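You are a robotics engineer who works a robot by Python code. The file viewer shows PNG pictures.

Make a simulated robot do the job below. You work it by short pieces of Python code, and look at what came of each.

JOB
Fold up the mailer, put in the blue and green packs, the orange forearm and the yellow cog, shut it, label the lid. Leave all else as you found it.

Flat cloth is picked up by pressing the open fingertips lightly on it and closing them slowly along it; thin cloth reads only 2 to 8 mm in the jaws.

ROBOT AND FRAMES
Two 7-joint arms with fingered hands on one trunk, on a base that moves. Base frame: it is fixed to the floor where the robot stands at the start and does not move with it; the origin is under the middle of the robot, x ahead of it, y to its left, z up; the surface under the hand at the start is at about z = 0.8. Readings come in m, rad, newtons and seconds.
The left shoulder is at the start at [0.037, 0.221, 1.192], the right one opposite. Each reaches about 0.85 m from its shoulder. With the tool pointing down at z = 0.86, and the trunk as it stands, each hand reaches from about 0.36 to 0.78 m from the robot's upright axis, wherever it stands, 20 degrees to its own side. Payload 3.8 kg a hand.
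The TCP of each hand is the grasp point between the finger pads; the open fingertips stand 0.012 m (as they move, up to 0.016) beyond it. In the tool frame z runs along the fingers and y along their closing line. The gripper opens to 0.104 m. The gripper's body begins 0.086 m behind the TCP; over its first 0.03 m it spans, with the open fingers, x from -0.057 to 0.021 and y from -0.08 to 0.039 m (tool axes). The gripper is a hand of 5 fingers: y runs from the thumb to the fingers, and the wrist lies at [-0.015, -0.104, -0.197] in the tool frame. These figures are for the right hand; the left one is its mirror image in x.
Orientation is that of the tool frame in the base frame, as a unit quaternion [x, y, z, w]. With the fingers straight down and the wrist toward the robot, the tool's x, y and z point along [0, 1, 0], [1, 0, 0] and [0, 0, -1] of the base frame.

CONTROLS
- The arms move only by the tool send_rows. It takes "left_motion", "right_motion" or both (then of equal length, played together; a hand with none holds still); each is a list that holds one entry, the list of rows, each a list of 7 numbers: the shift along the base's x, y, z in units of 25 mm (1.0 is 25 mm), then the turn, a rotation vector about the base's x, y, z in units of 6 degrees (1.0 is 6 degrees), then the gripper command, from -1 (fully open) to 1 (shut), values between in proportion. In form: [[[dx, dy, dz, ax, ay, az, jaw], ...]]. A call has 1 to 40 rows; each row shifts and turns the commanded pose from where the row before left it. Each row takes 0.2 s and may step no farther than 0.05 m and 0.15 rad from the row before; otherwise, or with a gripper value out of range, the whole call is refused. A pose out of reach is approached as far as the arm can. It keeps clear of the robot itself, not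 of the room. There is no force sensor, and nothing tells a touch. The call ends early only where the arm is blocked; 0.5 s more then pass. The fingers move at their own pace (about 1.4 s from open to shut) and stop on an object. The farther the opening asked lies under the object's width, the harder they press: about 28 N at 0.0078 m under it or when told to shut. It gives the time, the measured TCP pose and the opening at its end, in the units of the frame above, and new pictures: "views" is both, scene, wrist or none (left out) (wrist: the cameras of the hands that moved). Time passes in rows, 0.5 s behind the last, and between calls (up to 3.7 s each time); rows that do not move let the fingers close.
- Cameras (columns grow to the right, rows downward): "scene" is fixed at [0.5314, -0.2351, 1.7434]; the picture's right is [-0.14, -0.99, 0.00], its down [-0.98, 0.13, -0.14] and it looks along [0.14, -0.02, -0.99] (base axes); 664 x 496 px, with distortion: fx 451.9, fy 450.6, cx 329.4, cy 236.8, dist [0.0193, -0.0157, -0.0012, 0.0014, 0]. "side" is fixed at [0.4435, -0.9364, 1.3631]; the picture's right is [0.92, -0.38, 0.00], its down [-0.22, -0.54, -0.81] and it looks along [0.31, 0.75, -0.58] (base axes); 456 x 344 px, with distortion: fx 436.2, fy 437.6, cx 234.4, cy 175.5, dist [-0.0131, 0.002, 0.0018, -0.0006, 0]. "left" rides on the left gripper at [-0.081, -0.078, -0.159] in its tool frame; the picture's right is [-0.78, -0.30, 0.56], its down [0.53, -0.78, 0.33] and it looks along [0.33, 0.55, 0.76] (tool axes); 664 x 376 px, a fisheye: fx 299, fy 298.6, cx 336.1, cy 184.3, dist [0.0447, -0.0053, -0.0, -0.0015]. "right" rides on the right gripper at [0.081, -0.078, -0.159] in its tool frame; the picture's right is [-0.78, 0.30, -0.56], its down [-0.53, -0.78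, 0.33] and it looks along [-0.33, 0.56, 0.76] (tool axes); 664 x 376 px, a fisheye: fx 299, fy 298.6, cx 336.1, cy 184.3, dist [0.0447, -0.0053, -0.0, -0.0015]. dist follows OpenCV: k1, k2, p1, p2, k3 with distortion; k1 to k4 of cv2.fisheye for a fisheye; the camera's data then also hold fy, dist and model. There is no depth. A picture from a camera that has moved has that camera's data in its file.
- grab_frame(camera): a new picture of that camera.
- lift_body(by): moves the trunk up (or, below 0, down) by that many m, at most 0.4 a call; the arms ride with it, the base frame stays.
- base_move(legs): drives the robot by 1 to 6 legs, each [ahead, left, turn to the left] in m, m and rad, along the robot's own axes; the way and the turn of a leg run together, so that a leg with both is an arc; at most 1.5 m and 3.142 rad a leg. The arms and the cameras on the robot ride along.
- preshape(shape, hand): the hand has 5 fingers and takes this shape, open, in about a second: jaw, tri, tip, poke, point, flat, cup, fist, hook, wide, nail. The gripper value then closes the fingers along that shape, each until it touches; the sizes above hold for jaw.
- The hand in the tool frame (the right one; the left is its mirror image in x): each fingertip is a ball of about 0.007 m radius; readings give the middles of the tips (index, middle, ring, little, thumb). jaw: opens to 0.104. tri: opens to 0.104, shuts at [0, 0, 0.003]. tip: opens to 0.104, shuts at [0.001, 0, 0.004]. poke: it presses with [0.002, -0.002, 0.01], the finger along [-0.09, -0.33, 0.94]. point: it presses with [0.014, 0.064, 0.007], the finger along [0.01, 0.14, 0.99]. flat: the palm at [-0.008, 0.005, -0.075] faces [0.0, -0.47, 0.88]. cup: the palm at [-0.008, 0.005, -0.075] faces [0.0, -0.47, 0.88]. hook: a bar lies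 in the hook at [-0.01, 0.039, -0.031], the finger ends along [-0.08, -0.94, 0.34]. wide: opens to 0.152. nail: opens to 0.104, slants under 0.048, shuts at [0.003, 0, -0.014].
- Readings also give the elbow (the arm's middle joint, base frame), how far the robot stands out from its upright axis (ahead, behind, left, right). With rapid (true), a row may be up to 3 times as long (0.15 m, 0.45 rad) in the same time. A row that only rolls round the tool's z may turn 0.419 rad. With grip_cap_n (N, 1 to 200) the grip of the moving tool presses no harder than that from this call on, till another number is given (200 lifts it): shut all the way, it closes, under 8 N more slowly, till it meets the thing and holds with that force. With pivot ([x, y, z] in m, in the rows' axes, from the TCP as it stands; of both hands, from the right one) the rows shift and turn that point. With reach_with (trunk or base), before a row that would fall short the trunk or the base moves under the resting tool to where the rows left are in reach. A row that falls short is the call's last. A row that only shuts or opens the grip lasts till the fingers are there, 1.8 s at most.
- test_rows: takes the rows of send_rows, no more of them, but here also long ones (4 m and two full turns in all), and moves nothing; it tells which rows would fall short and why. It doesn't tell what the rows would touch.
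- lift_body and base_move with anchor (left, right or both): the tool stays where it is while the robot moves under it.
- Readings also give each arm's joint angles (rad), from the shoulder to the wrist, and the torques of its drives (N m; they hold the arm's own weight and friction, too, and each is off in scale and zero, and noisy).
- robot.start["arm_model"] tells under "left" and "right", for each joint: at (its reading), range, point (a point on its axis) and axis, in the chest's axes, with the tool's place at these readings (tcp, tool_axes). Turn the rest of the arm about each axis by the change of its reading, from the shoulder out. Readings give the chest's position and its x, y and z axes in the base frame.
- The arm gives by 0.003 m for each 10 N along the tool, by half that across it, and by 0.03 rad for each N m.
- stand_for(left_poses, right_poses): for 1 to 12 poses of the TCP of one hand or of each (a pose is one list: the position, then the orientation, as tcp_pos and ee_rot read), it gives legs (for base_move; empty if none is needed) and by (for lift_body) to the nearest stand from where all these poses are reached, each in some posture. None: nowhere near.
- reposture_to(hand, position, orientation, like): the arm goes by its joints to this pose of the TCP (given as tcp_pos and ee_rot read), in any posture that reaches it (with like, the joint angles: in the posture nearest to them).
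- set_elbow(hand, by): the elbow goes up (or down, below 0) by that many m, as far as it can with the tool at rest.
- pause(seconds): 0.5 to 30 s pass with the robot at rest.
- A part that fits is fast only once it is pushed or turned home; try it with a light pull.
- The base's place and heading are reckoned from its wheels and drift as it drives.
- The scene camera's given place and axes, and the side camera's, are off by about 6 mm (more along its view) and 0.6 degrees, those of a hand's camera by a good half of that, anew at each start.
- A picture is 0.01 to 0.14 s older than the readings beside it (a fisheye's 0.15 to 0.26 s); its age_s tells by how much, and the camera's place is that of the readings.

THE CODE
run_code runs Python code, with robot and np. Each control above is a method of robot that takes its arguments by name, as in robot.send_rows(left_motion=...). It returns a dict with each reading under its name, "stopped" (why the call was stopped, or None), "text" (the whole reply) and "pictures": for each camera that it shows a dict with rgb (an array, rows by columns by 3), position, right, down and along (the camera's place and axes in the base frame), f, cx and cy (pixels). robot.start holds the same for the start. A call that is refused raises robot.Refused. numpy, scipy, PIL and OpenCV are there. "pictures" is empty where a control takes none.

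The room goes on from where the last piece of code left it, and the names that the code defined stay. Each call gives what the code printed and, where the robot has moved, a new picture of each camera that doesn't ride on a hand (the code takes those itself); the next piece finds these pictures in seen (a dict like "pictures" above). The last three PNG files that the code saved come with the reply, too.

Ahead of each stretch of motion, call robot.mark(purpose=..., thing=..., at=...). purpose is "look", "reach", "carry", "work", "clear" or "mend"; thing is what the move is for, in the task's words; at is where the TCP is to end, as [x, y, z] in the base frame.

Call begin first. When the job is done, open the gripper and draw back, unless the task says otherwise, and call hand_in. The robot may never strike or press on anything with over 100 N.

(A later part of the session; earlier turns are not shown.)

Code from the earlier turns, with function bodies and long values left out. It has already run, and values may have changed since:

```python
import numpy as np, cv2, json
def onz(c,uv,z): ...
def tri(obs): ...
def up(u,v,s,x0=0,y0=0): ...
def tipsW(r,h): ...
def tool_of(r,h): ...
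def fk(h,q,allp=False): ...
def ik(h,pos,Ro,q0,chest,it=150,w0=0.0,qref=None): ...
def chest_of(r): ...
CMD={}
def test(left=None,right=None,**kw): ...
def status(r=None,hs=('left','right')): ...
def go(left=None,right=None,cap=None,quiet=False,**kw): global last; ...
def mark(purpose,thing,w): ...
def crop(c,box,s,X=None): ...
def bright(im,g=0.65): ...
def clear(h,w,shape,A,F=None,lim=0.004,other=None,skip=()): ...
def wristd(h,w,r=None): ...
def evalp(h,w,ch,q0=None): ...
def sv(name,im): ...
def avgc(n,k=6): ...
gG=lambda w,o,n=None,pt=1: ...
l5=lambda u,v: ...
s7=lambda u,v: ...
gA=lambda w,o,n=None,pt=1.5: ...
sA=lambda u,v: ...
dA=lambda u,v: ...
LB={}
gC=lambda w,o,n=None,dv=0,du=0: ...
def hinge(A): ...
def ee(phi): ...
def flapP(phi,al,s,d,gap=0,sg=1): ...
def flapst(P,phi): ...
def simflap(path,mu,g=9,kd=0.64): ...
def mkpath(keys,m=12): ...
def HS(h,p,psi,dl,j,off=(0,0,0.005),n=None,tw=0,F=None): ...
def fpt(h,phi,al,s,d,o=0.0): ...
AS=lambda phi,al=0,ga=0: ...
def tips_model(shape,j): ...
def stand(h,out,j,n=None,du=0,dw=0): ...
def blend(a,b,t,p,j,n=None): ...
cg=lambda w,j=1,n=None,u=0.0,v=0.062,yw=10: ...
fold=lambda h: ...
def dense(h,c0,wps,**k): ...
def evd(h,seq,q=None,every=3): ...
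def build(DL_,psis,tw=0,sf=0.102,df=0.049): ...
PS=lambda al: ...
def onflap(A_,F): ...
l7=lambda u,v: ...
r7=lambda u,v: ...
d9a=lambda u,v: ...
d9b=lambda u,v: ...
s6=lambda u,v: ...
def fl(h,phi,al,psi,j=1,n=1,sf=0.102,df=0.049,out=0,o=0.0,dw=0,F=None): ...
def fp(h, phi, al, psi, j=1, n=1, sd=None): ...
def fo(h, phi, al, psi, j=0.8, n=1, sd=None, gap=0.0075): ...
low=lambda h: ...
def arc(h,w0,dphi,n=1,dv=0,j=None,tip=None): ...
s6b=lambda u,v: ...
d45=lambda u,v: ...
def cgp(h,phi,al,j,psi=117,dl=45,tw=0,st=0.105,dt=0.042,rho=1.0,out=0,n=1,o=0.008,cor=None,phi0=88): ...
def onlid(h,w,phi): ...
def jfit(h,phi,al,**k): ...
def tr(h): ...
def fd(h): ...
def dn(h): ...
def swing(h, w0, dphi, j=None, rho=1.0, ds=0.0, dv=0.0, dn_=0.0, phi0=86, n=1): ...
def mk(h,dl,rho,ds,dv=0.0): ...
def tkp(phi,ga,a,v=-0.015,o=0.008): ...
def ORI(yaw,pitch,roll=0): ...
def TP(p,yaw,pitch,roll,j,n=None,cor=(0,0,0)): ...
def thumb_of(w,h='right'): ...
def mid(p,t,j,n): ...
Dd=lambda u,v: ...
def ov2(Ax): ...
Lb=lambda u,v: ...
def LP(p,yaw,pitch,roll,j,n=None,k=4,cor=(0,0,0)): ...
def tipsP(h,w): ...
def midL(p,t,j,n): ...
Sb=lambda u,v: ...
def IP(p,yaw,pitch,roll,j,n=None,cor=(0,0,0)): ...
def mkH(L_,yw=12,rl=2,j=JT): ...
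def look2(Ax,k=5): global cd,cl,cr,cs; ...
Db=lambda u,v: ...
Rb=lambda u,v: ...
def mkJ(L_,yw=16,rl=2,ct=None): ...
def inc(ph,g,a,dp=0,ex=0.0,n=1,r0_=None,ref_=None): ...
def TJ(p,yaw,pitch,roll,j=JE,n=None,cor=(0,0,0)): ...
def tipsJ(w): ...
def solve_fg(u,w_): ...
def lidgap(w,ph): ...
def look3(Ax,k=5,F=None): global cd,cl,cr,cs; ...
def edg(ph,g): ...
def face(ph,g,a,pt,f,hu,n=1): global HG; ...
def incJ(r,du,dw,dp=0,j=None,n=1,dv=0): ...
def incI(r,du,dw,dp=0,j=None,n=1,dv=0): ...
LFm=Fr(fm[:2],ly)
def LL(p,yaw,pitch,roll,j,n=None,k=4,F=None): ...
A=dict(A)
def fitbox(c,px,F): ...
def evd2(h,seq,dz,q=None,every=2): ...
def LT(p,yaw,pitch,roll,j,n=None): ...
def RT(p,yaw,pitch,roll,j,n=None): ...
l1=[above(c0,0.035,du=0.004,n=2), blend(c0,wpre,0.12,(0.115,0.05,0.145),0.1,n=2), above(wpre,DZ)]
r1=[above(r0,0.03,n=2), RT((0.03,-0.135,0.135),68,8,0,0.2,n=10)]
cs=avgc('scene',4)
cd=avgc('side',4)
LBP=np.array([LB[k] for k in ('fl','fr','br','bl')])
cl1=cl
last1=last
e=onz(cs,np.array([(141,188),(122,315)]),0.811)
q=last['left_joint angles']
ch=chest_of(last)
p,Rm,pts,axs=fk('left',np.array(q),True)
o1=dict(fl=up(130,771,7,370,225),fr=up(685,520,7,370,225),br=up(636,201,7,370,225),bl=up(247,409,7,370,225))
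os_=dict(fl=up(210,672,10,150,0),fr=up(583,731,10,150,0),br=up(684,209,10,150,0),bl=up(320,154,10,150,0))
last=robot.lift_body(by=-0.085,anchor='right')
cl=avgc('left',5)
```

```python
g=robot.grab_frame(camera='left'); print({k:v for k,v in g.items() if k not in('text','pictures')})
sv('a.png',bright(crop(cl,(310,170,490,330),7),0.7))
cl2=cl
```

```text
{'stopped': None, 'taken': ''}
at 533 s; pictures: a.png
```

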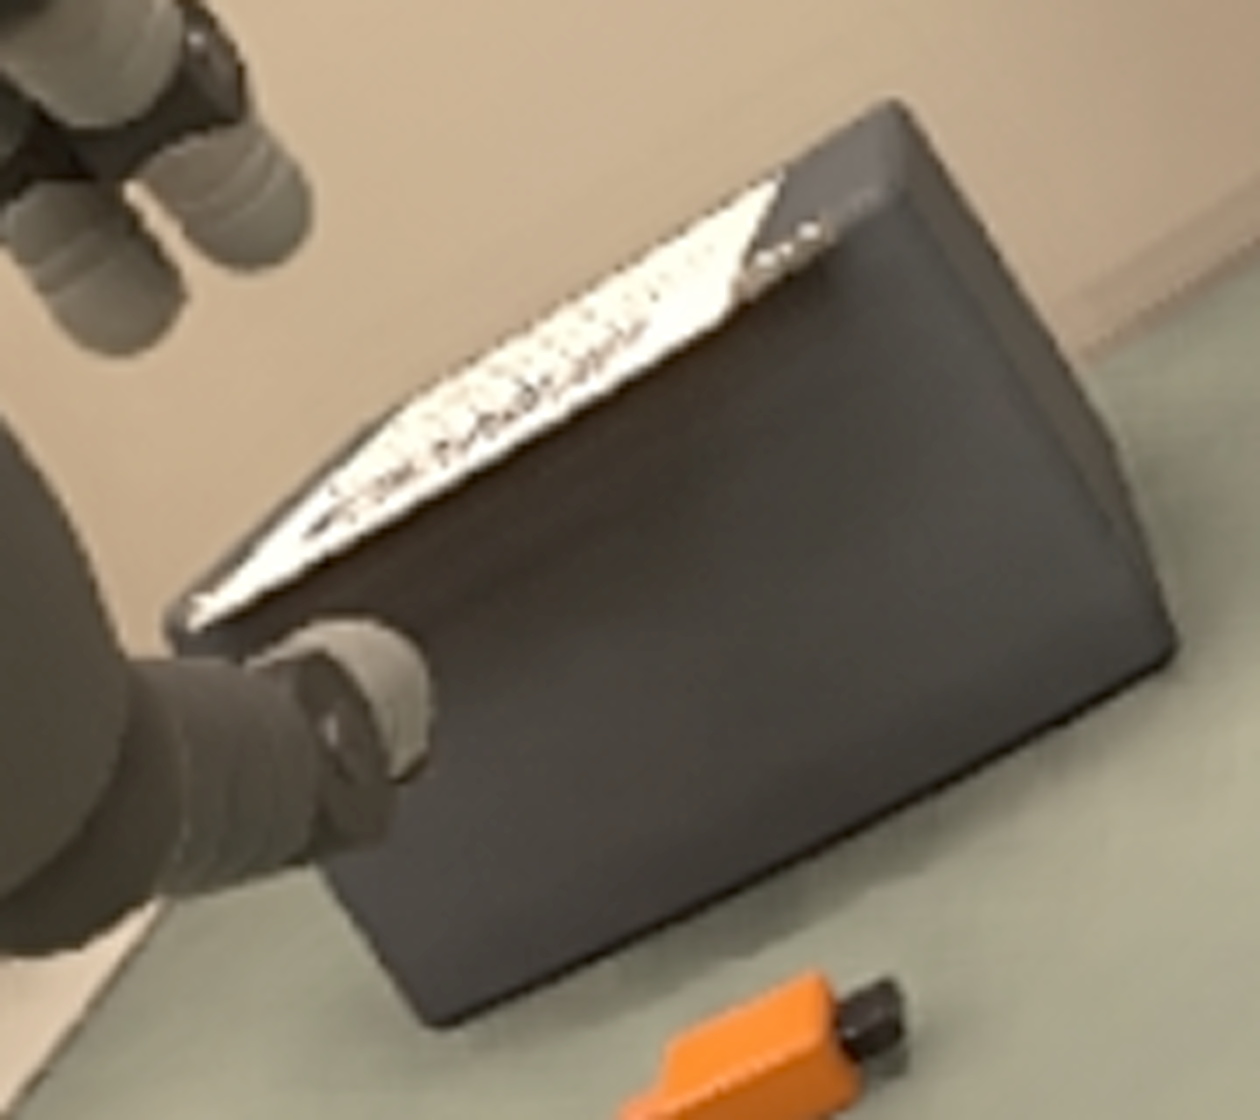

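```python
o2=dict(fl=up(188,630,7,310,170),fr=up(722,320,7,310,170),br=up(780,175,7,310,170))
for k in o2:
    X,r=tri([(cl1,o1[k]),(cl2,o2[k])]); print(k,'hand only',LFm.b(X).round(4),r)
    X,r=tri([(cl1,o1[k]),(cl2,o2[k]),(cs,os_[k])]); print(k,'all',LFm.b(X).round(4),r)
for nm,a,b in (('disp br bottom',(1030,730),(1178,650)),('disp bl bottom',(310,1048),(440,1028)),('bar right',(758,395),(828,240))):
    X,r=tri([(cl1,up(*a,7,370,225)),(cl2,up(*b,7,310,170))]); print(nm,LFm.b(X).round(4),r)
# TCP now from camera pose
p1,R1=tool_of(last1,'left'); dcam=cl2['position']-cl1['position']; print('cam shift',dcam.round(4),'tcp shift by readings',(tool_of(last,'left')[0]-p1).round(4))
print('tcp',LFm.b(tool_of(last,'left')[0]),'from cam',LFm.b(p1+dcam))
cmd0=dict(CMD['left'])
CMD['left']=dict(cmd0,p=cmd0['p']+[0,0,-0.085])
t=robot.test_rows(left_motion=[[[0,0,0,0,0,0,0.3]]]); print(t['text'])
print((CMD['left']['p']+tipsW(last,'left')*0+np.array(last['left_fingertips'])@CMD['left']['R'].T).round(4))
for pt in (60,64,68):
    w=LT((0.010,-0.003,0.0825),0,pt,0,0.3); print(pt,round(wristd('left',w),3)); test(left=[w])
    e=evalp('left',w,chest_of(last)); q,er,pts=ik('left',w['p'],w['R'],last['left_joint angles'],chest_of(last)); print(pts[3:].round(3), clear('left',w,'tri',A,lim=0.04))
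```

```text
fl hand only [0.0058 0.0371 0.0762] [array([ 0.1, -0.1]), array([-0.1,  0.1])]
fl all [-0.001   0.0349  0.0781] [array([-0.4,  1.6]), array([-2.1, -0.3]), array([ 1.1, -0.4])]
fr hand only [ 0.0051 -0.0398  0.0757] [array([-0.2,  0.1]), array([ 0.2, -0.1])]
fr all [-0.0021 -0.0408  0.0777] [array([0.3, 1.7]), array([-1.1, -1.1]), array([ 0.3, -0.2])]
br hand only [ 0.1196 -0.0402  0.0774] [array([-0.4,  0.2]), array([ 0.4, -0.3])]
br all [ 0.113  -0.0406  0.0787] [array([-0.3,  1. ]), array([-0.4, -0.6]), array([ 0.4, -0. ])]
disp br bottom [ 0.042  -0.0609  0.0021] [array([ 0., -0.]), array([-0.,  0.])]
disp bl bottom [0.0404 0.0561 0.0023] [array([-0.,  0.]), array([ 0., -0.])]
bar right [ 0.0314 -0.0514  0.074 ] [array([-0.2,  0.1]), array([ 0.2, -0.1])]
cam shift [-0.0005 -0.0023 -0.0824] tcp shift by readings [-0.0015  0.0003 -0.0828]
tcp [-0.0479 -0.0021  0.0941] from cam [-0.0462 -0.0043  0.0945]
every row is in reach
left fingertips at the last pose, as now bent (base frame): [[1.0, -0.014, 0.911], [1.005, 0.003, 0.911], [0.944, 0.037, 0.913], [0.942, 0.051, 0.915], [0.977, 0.002, 0.867]]
[[ 1.003  -0.0127  0.9113]
 [ 1.0078  0.0031  0.9113]
 [ 0.9466  0.0381  0.9134]
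 [ 0.9448  0.0511  0.9156]
 [ 0.9809  0.0027  0.8678]]
60 0.582
2 rows: every row is in reach
left fingertips at the last pose, as now bent (base frame): [[1.052, -0.032, 0.9], [1.057, -0.016, 0.9], [0.996, 0.019, 0.902], [0.994, 0.032, 0.904], [1.029, -0.017, 0.856]]
[[0.504 0.08  0.912]
 [0.61  0.082 0.887]
 [0.832 0.058 0.89 ]
 [0.884 0.043 0.896]] []
64 0.588
2 rows: every row is in reach
left fingertips at the last pose, as now bent (base frame): [[1.051, -0.032, 0.901], [1.056, -0.015, 0.901], [0.995, 0.019, 0.899], [0.993, 0.033, 0.9], [1.031, -0.017, 0.856]]
[[0.504 0.06  0.905]
 [0.609 0.065 0.876]
 [0.832 0.058 0.874]
 [0.884 0.043 0.885]] ['table:wrist 30']
68 0.595
2 rows: every row is in reach
left fingertips at the last pose, as now bent (base frame): [[1.049, -0.031, 0.902], [1.054, -0.015, 0.902], [0.994, 0.02, 0.895], [0.992, 0.033, 0.896], [1.033, -0.018, 0.855]]
[[0.508 0.043 0.905]
 [0.611 0.051 0.87 ]
 [0.833 0.058 0.859]
 [0.884 0.043 0.873]] ['table:wrist 15']
at 533 s; pictures: scene, side
```

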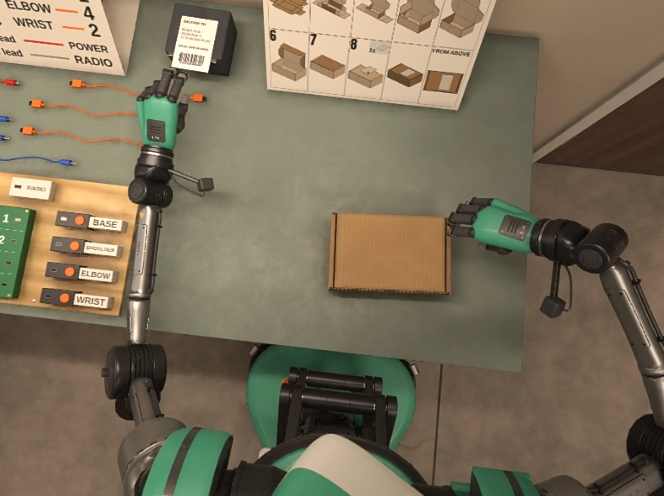

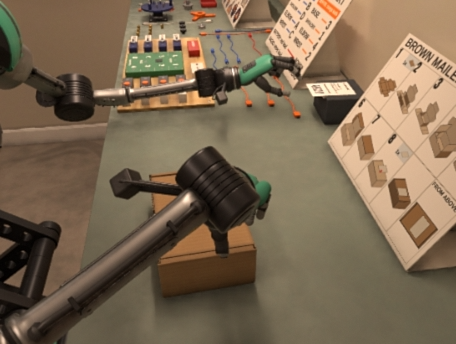

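```python
CMD['left']['p']=CMD['left']['p']+np.array([-0.003,-0.001,0])
w1=LT((-0.02,-0.001,0.081),0,62,0,0.3,n=2); wg=LT((0.014,-0.001,0.0785),0,63,0,0.3,n=3)
mark('reach','label',wg)
go(left=[w1,wg])
print('tcp in label frame',LFm.b(tool_of(last,'left')[0]),'tips',LFm.b(tipsW(last,'left'))[[0,1,4]].round(4),last['left_elbow'])
cl=avgc('left',5); cs=avgc('scene',5); cd=avgc('side',5); T=tipsW(last,'left')[[0,1,4]]
sv('a.png',bright(crop(cl,(260,140,480,350),5,X=T),0.7))
sv('b.png',bright(crop(cs,(140,0,260,120),9,X=T),0.7))
sv('c.png',bright(crop(cd,(240,40,380,135),8,X=T),0.7))
```

```text
t 534.9 5 rows
left tri tcp [0.3755 0.4157 0.0772] ypr [-6.9 63.3  0.2] err mm [-0.   0.1 -1.3] deg [ 0.2 -0.3 -0.4] w 0.0359
   idx [0.3892 0.406  0.0974] mid [0.3913 0.4224 0.0974] thumb [0.3674 0.4174 0.0525] | tool idx [-0.0079, 0.0247, 0.0041] th [0.0006, -0.0258, 0.0037]
   q [0.887, 0.375, -0.047, 0.813, -0.562, 0.34, 0.897] tau [16.33, 6.46, 2.16, 6.23, 0.19, 0.64, 0.04] elbow [-0.16  0.4   0.11]
tcp in label frame [ 0.014  -0.0009  0.0772] tips [[ 0.0287 -0.009   0.0974]
 [ 0.0289  0.0075  0.0974]
 [ 0.0057 -0.0002  0.0525]] [0.5123, 0.0591, 0.9111]
at 535 s; pictures: scene, side, a.png, b.png, c.png
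```

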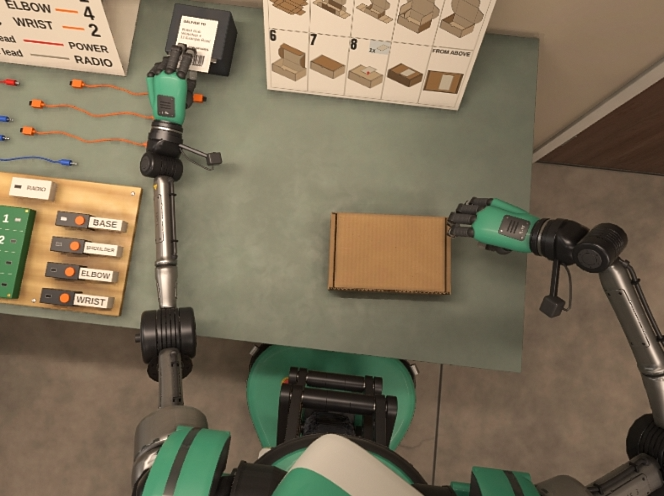

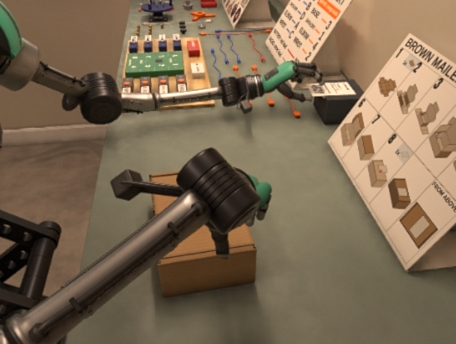

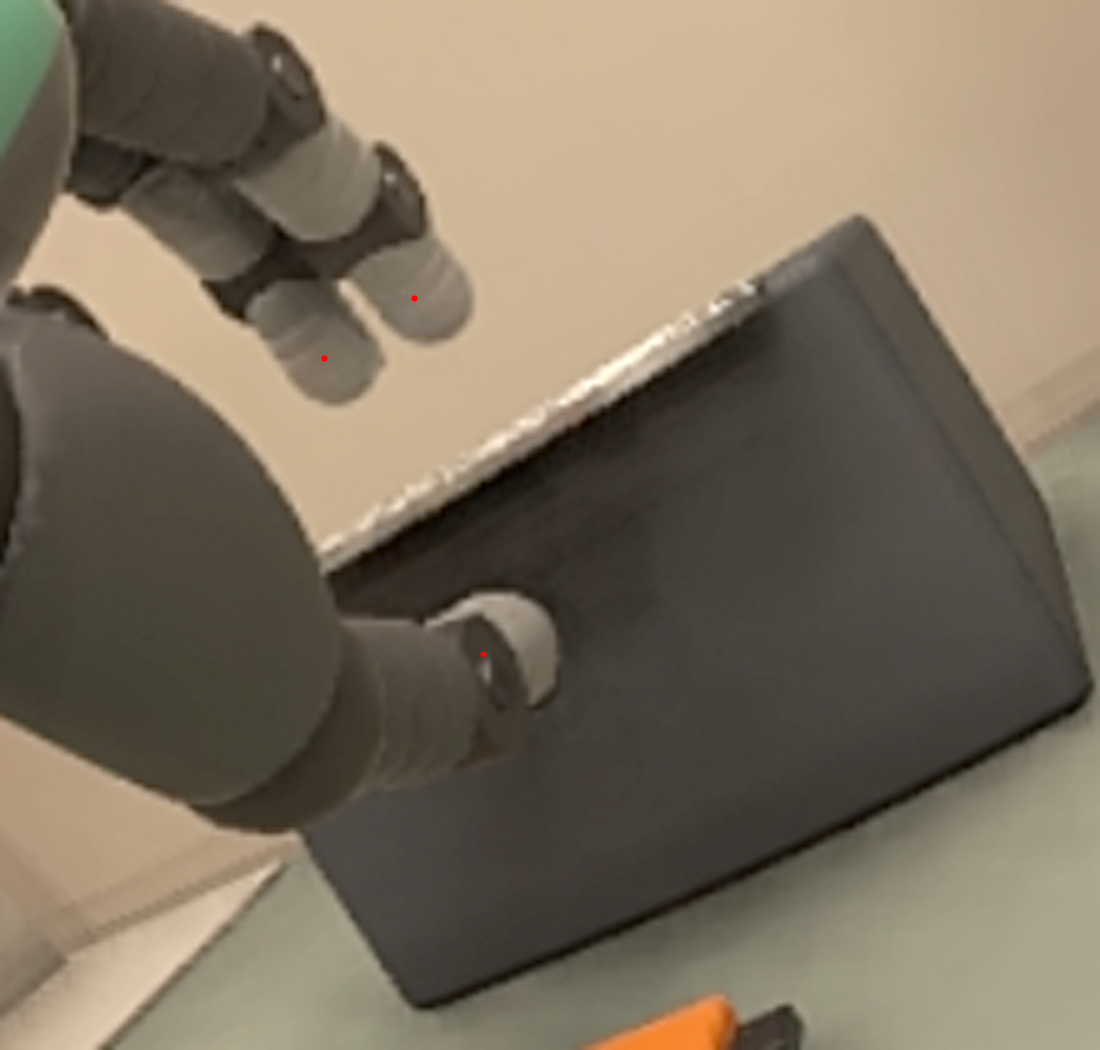

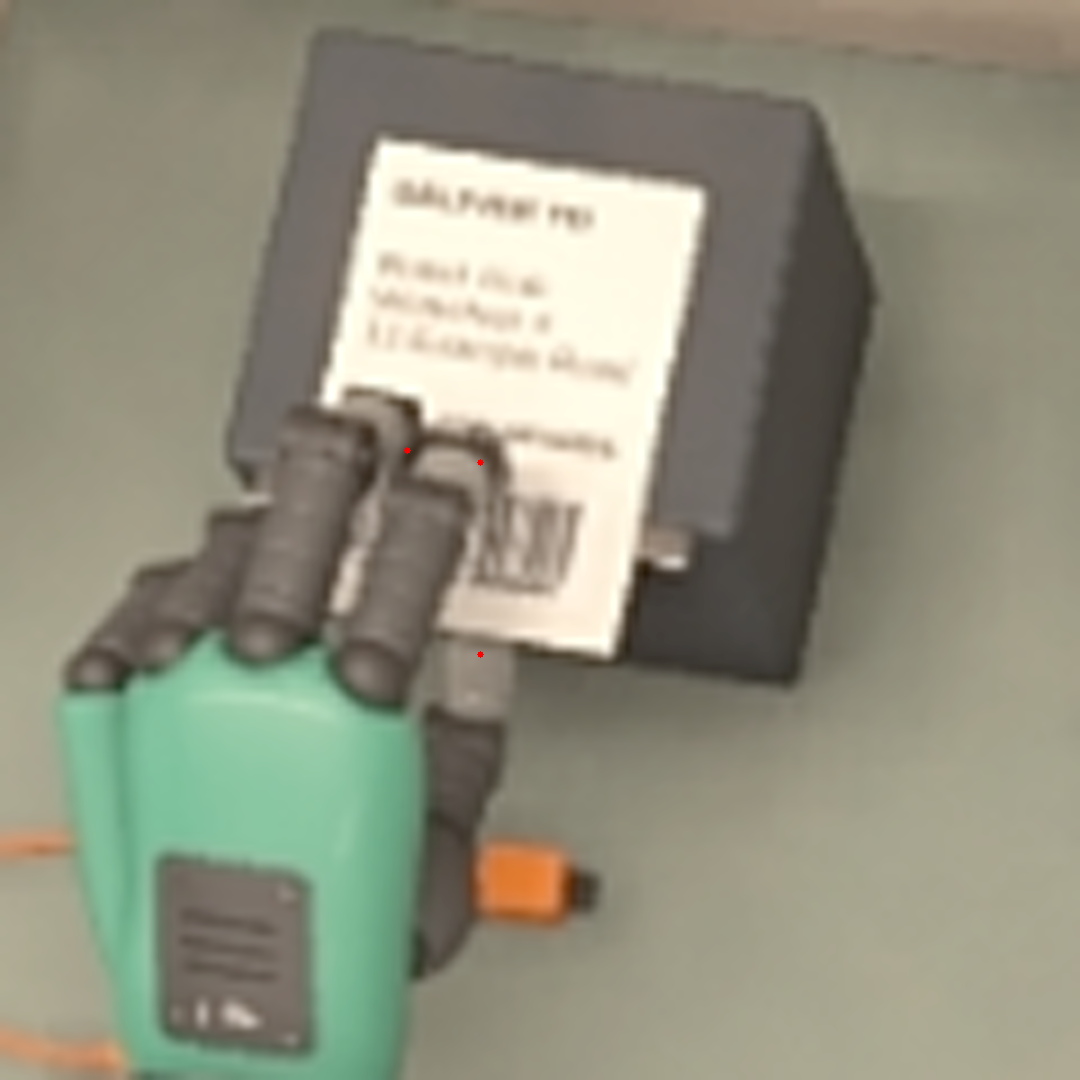

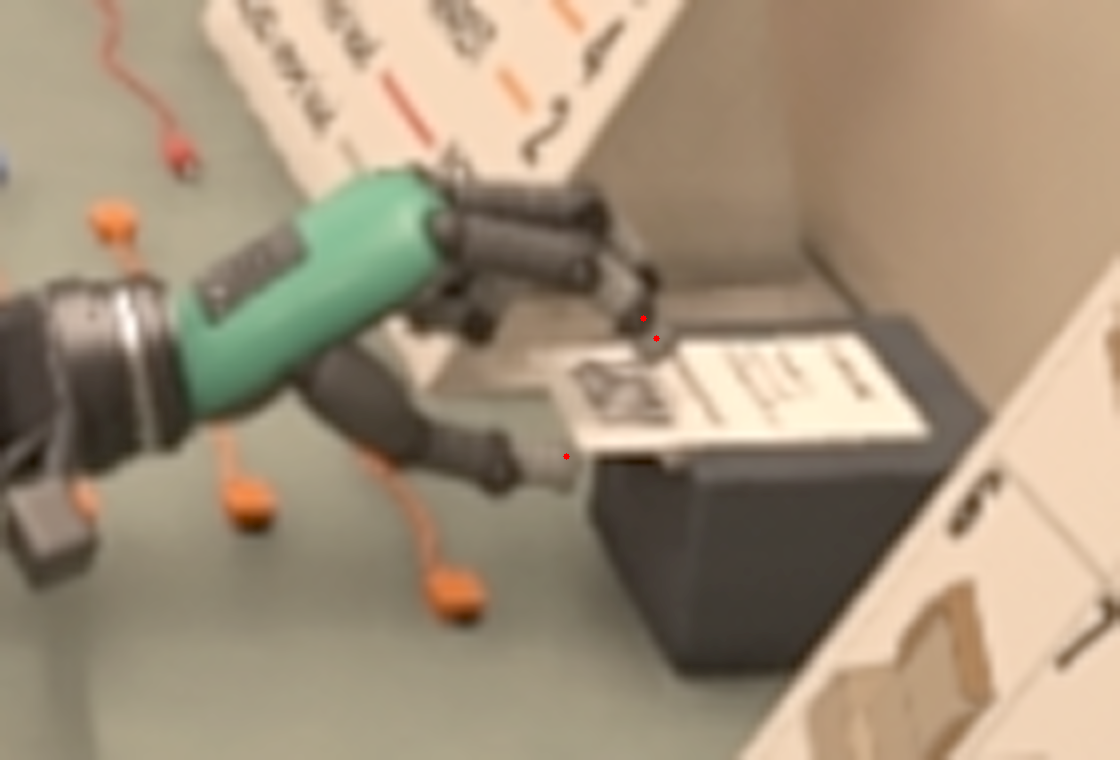

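```python
wg2=LT((0.0155,-0.001,0.0795),0,63,0,1,n=3)
mark('reach','label',wg2)
go(left=[wg2,dict(wg2,n=2)],cap=15)
print('tcp in label frame',LFm.b(tool_of(last,'left')[0]),'tips',LFm.b(tipsW(last,'left'))[[0,1,4]].round(4),last['left_elbow'])
def lookL():
    global cl,cs,cd
    cl=avgc('left',5); cs=avgc('scene',5); cd=avgc('side',5); T=tipsW(last,'left')[[0,1,4]]
    sv('a.png',bright(crop(cl,(260,140,480,350),5,X=T),0.7))
    sv('b.png',bright(crop(cs,(140,0,260,120),9,X=T),0.7))
    sv('c.png',bright(crop(cd,(240,40,380,135),8,X=T),0.7))
lookL()
```

```text
t 537.5 5 rows
left tri tcp [0.3768 0.4169 0.0812] ypr [-6.8 63.4  0.1] err mm [-0.2  1.5  1.7] deg [ 0.1 -0.4 -0.2] w 0.0016
   idx [0.3826 0.4085 0.0842] mid [0.384  0.4245 0.0848] thumb [0.3761 0.417  0.0751] | tool idx [-0.0077, 0.0057, 0.0047] th [0.0, -0.0058, 0.0021]
   q [0.897, 0.375, -0.045, 0.803, -0.562, 0.346, 0.894] tau [13.13, 5.6, 1.17, 4.36, -0.14, 0.06, 0.12] elbow [-0.16  0.4   0.12]
tcp in label frame [0.0151 0.0005 0.0812] tips [[ 0.0218 -0.0073  0.0842]
 [ 0.0214  0.0088  0.0848]
 [ 0.0144  0.0005  0.0751]] [0.511, 0.0583, 0.9143]
at 538 s; pictures: scene, side, a.png, b.png, c.png
```

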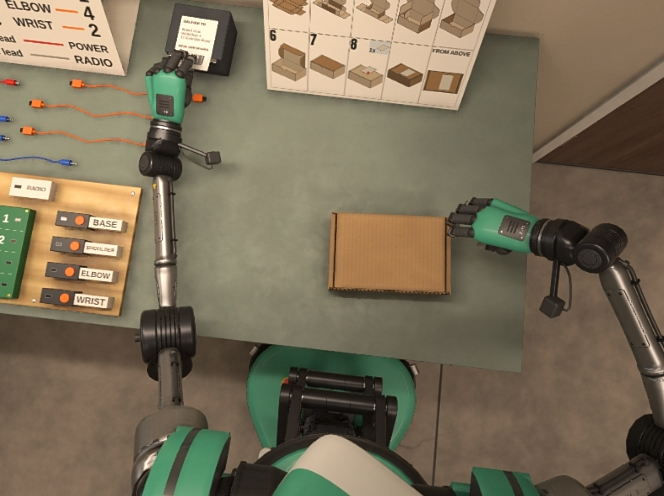

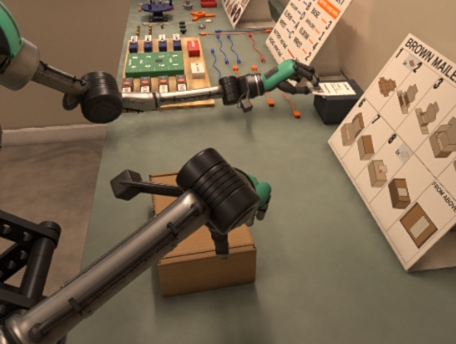

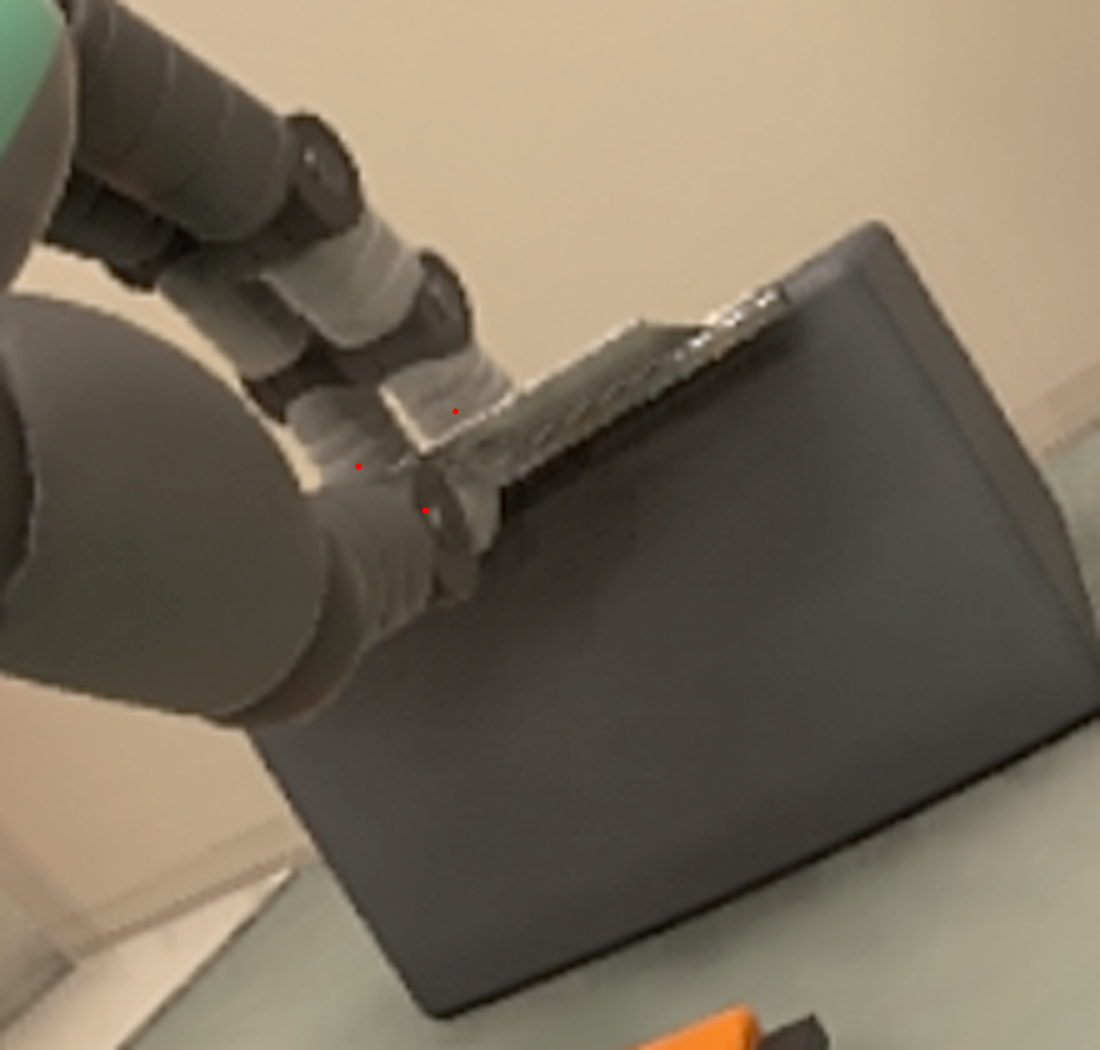

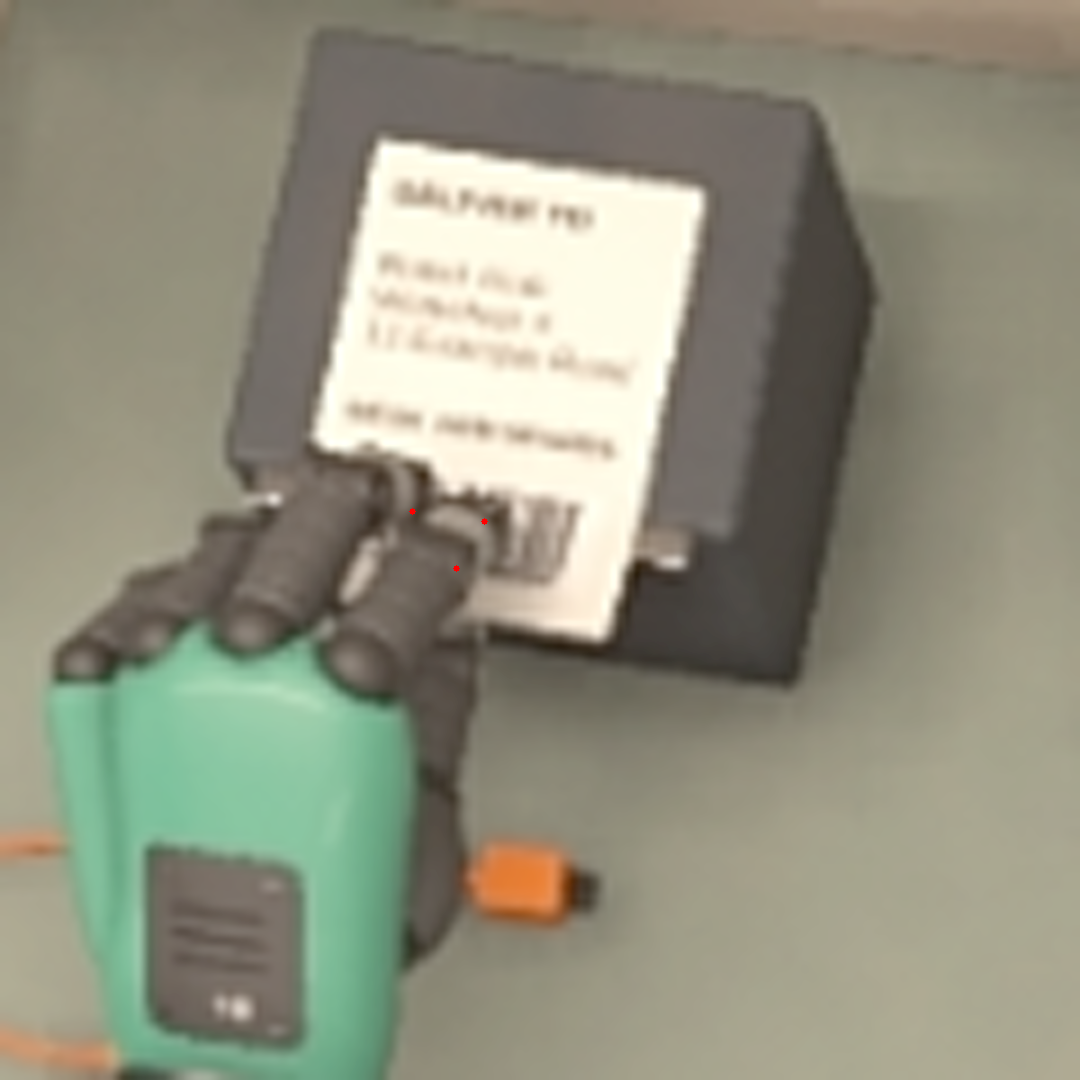

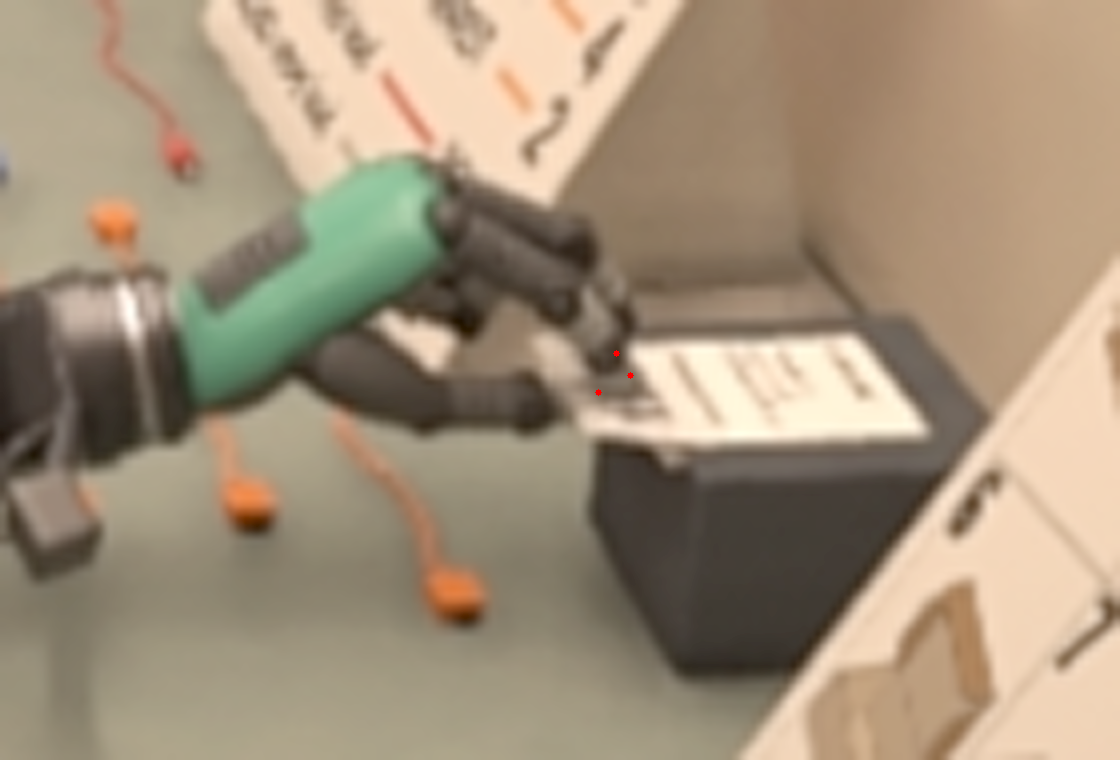

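```python
w2=LT((0.0185,-0.001,0.0995),0,63,0,1,n=4)
mark('work','label',w2)
go(left=[w2])
print('tcp in label frame',LFm.b(tool_of(last,'left')[0]),'tips',LFm.b(tipsW(last,'left'))[[0,1,4]].round(4),last['left_elbow'])
lookL()
```

```text
t 538.8 4 rows
left tri tcp [0.3802 0.4147 0.0983] ypr [-6.9 63.   0.2] err mm [ 0.1 -0.4 -1.2] deg [ 0.2  0.  -0.3] w 0.0002
   idx [0.3838 0.4046 0.1009] mid [0.3869 0.4205 0.1009] thumb [0.3797 0.4134 0.093 ] | tool idx [-0.0096, 0.0045, 0.0031] th [-0.0013, -0.0049, 0.0021]
   q [0.901, 0.41, -0.101, 0.855, -0.562, 0.288, 0.958] tau [16.12, 6.6, 2.22, 6.18, 0.1, 0.58, 0.09] elbow [-0.17  0.41  0.12]
tcp in label frame [ 0.0187 -0.0014  0.0983] tips [[ 0.0234 -0.011   0.1009]
 [ 0.0247  0.0052  0.1009]
 [ 0.0183 -0.0027  0.093 ]] [0.5125, 0.0683, 0.9186]
at 539 s; pictures: scene, side, a.png, b.png, c.png
```

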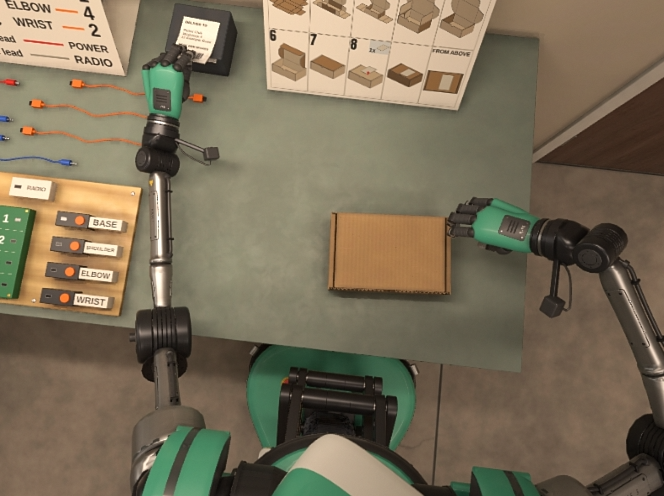

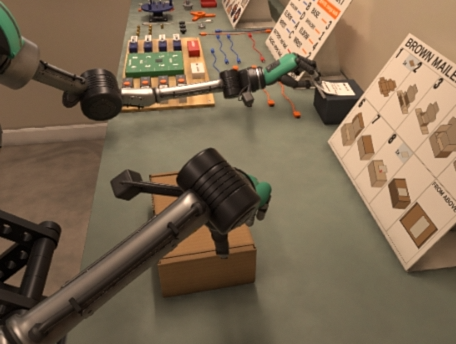

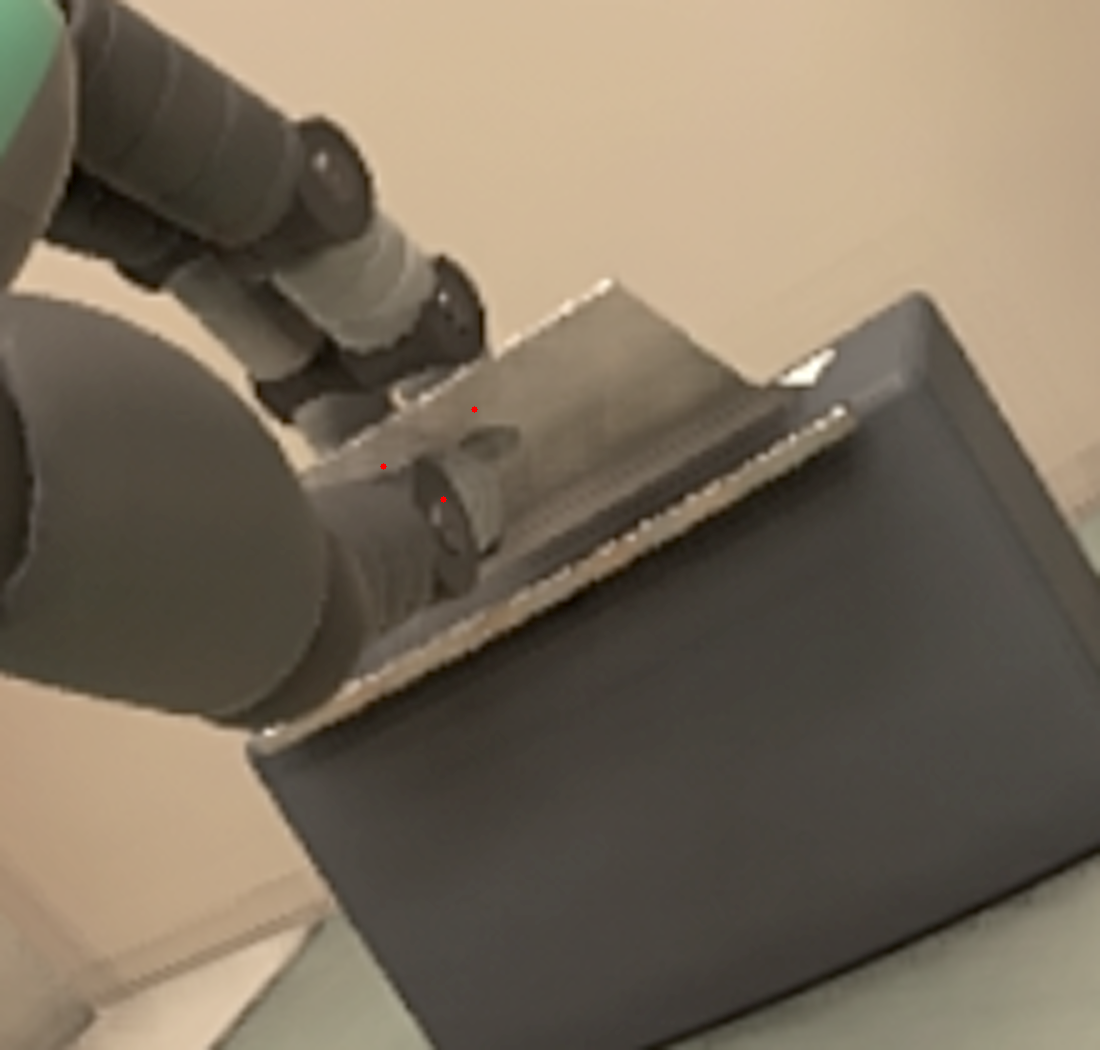

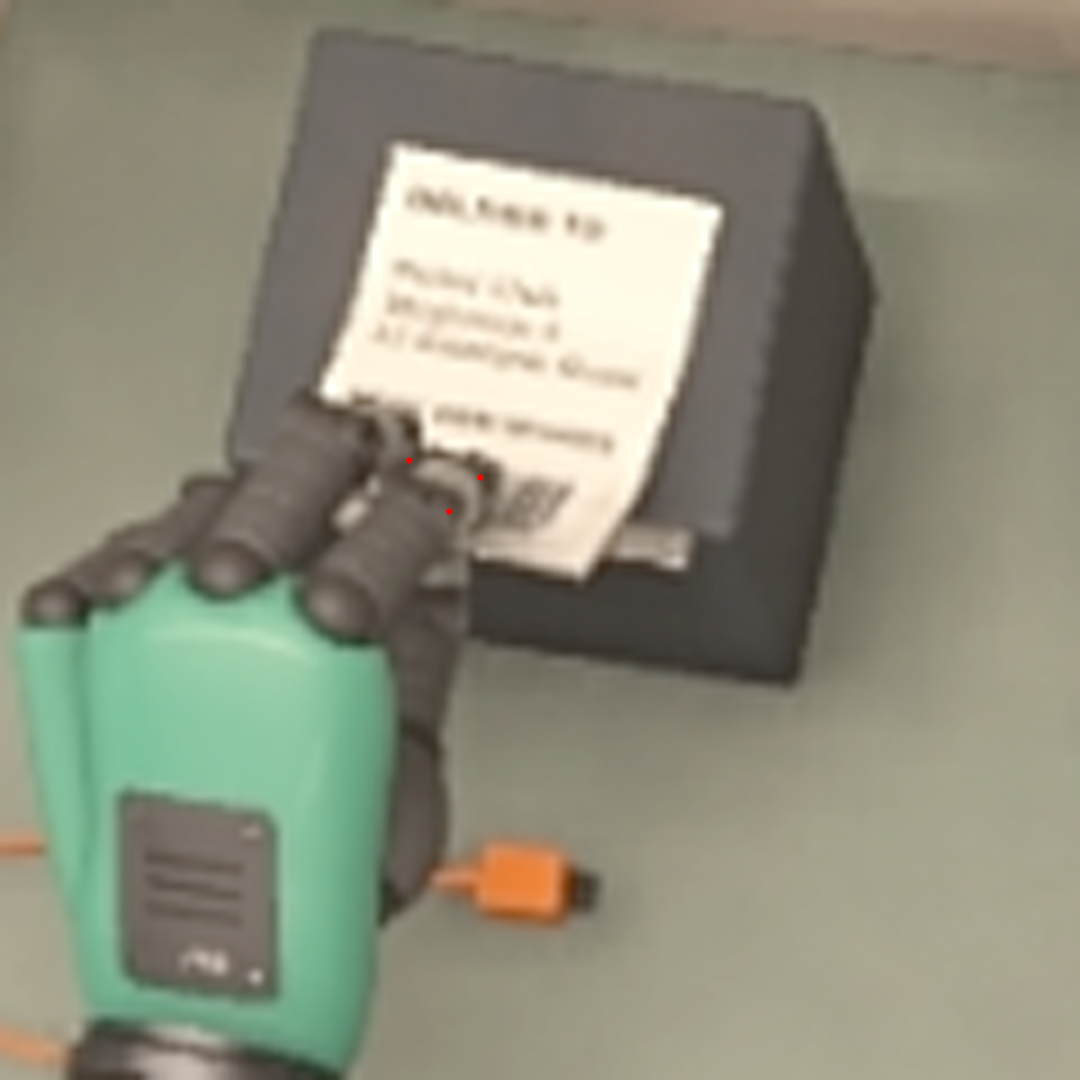

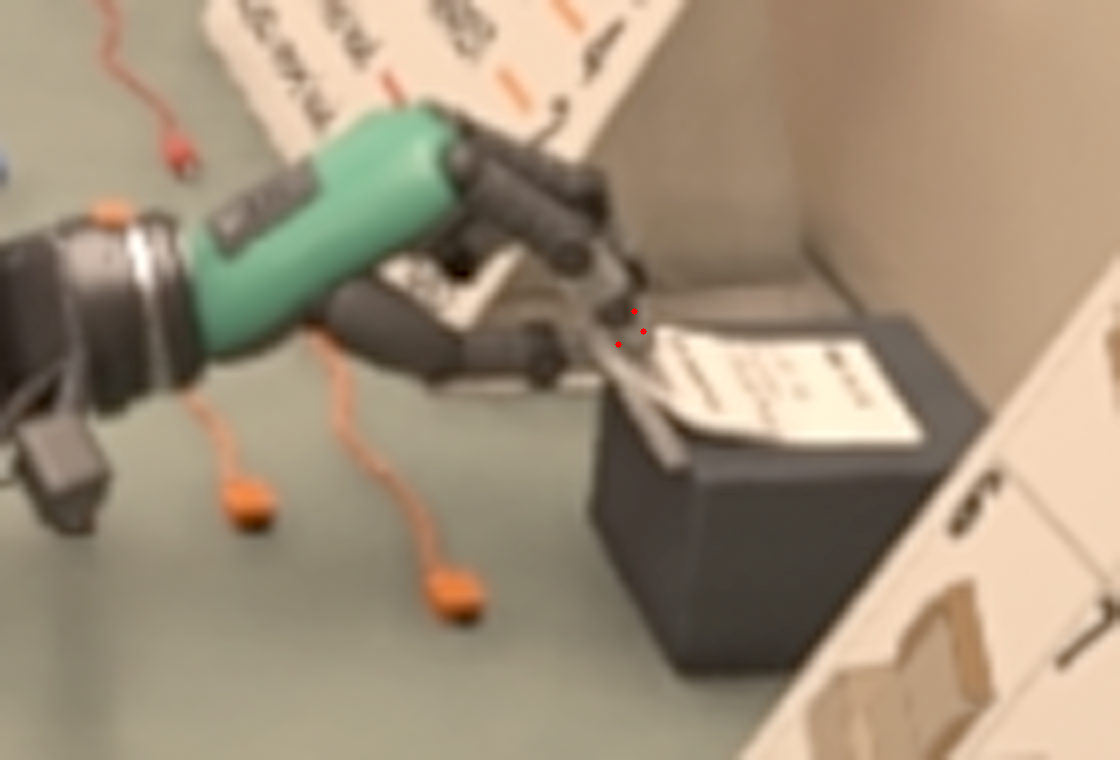

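```python
mark('carry','label',CMD['left']['p']+[0,0,0.085])
last=robot.lift_body(by=0.085,anchor='right'); print(last['stopped'],last['time'],last['chest position'],last['left_elbow'])
status()
print(robot.test_rows(left_motion=[[[0,0,0,0,0,0,1]]],right_motion=[[[0,0,0,0,0,0,0.2]]])['text'])
CMD['left']['p']=CMD['left']['p']+[0,0,0.085]
for h in ('left','right'): print((CMD[h]['p']+np.array(last[h+'_fingertips'])@CMD[h]['R'].T).round(4))
cl=avgc('left',5); cs=avgc('scene',5); cd=avgc('side',5); T=tipsW(last,'left')[[0,1,4]]
sv('a.png',bright(crop(cl,(260,140,520,376),4,X=T),0.7))
sv('b.png',bright(crop(cs,(120,0,260,120),8,X=T),0.7))
sv('c.png',bright(crop(cd,(240,10,380,135),8,X=T),0.7))
```

```text
None 540.6 [0.1712, -0.1909, 1.1966] [0.5218, 0.0489, 1.0582]
left tri tcp [0.3793 0.4162 0.1821] ypr [-6.9 63.2  0.1] err mm [-0.7  1.2 82.6] deg [ 0.1 -0.2 -0.4] w 0.0015
   idx [0.3829 0.4061 0.1847] mid [0.3846 0.4261 0.1841] thumb [0.3774 0.4163 0.1762] | tool idx [-0.0096, 0.0045, 0.0031] th [-0.0002, -0.0061, 0.001]
   q [1.033, 0.375, -0.229, 0.466, -0.288, 0.438, 0.698] tau [17.75, 5.07, 1.33, 5.89, 0.16, 0.62, 0.17] elbow [-0.15  0.39  0.26]
right jaw tcp [ 0.0291 -0.135   0.1323] ypr [68.   8.1  0.5] err mm [-0.9  0.  -2.7] deg [0.3 0.4 0. ] w 0.0422
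   idx [ 0.0341 -0.1062  0.133 ] mid [ 0.0505 -0.1128  0.1318] thumb [ 0.0188 -0.1609  0.1251] | tool idx [0.0062, 0.0283, 0.0034] th [-0.0002, -0.0286, 0.0032]
   q [1.047, 1.072, -1.028, 1.691, 1.876, -1.035, -0.885] tau [11.64, 6.34, 7.21, 1.58, 0.52, 0.57, -0.01] elbow [-0.31 -0.39  0.32]
every row is in reach
left fingertips at the last pose, as now bent (base frame): [[1.053, -0.03, 0.985], [1.058, -0.01, 0.985], [1.001, 0.022, 1.008], [0.999, 0.035, 1.009], [1.049, -0.019, 0.977]]
right fingertips at the last pose, as now bent (base frame): [[0.62, -0.473, 0.932], [0.635, -0.482, 0.932], [0.648, -0.491, 0.935], [0.662, -0.499, 0.948], [0.595, -0.524, 0.925]]
[[ 1.0525 -0.03    0.9861]
 [ 1.0575 -0.0107  0.9854]
 [ 1.0002  0.0212  1.0093]
 [ 0.9988  0.0348  1.0107]
 [ 1.0488 -0.0191  0.9776]]
[[ 0.6212 -0.4739  0.9346]
 [ 0.6363 -0.4832  0.9336]
 [ 0.6492 -0.492   0.9372]
 [ 0.6625 -0.5009  0.9495]
 [ 0.5969 -0.5252  0.9269]]
at 541 s; pictures: scene, side, a.png, b.png, c.png
```

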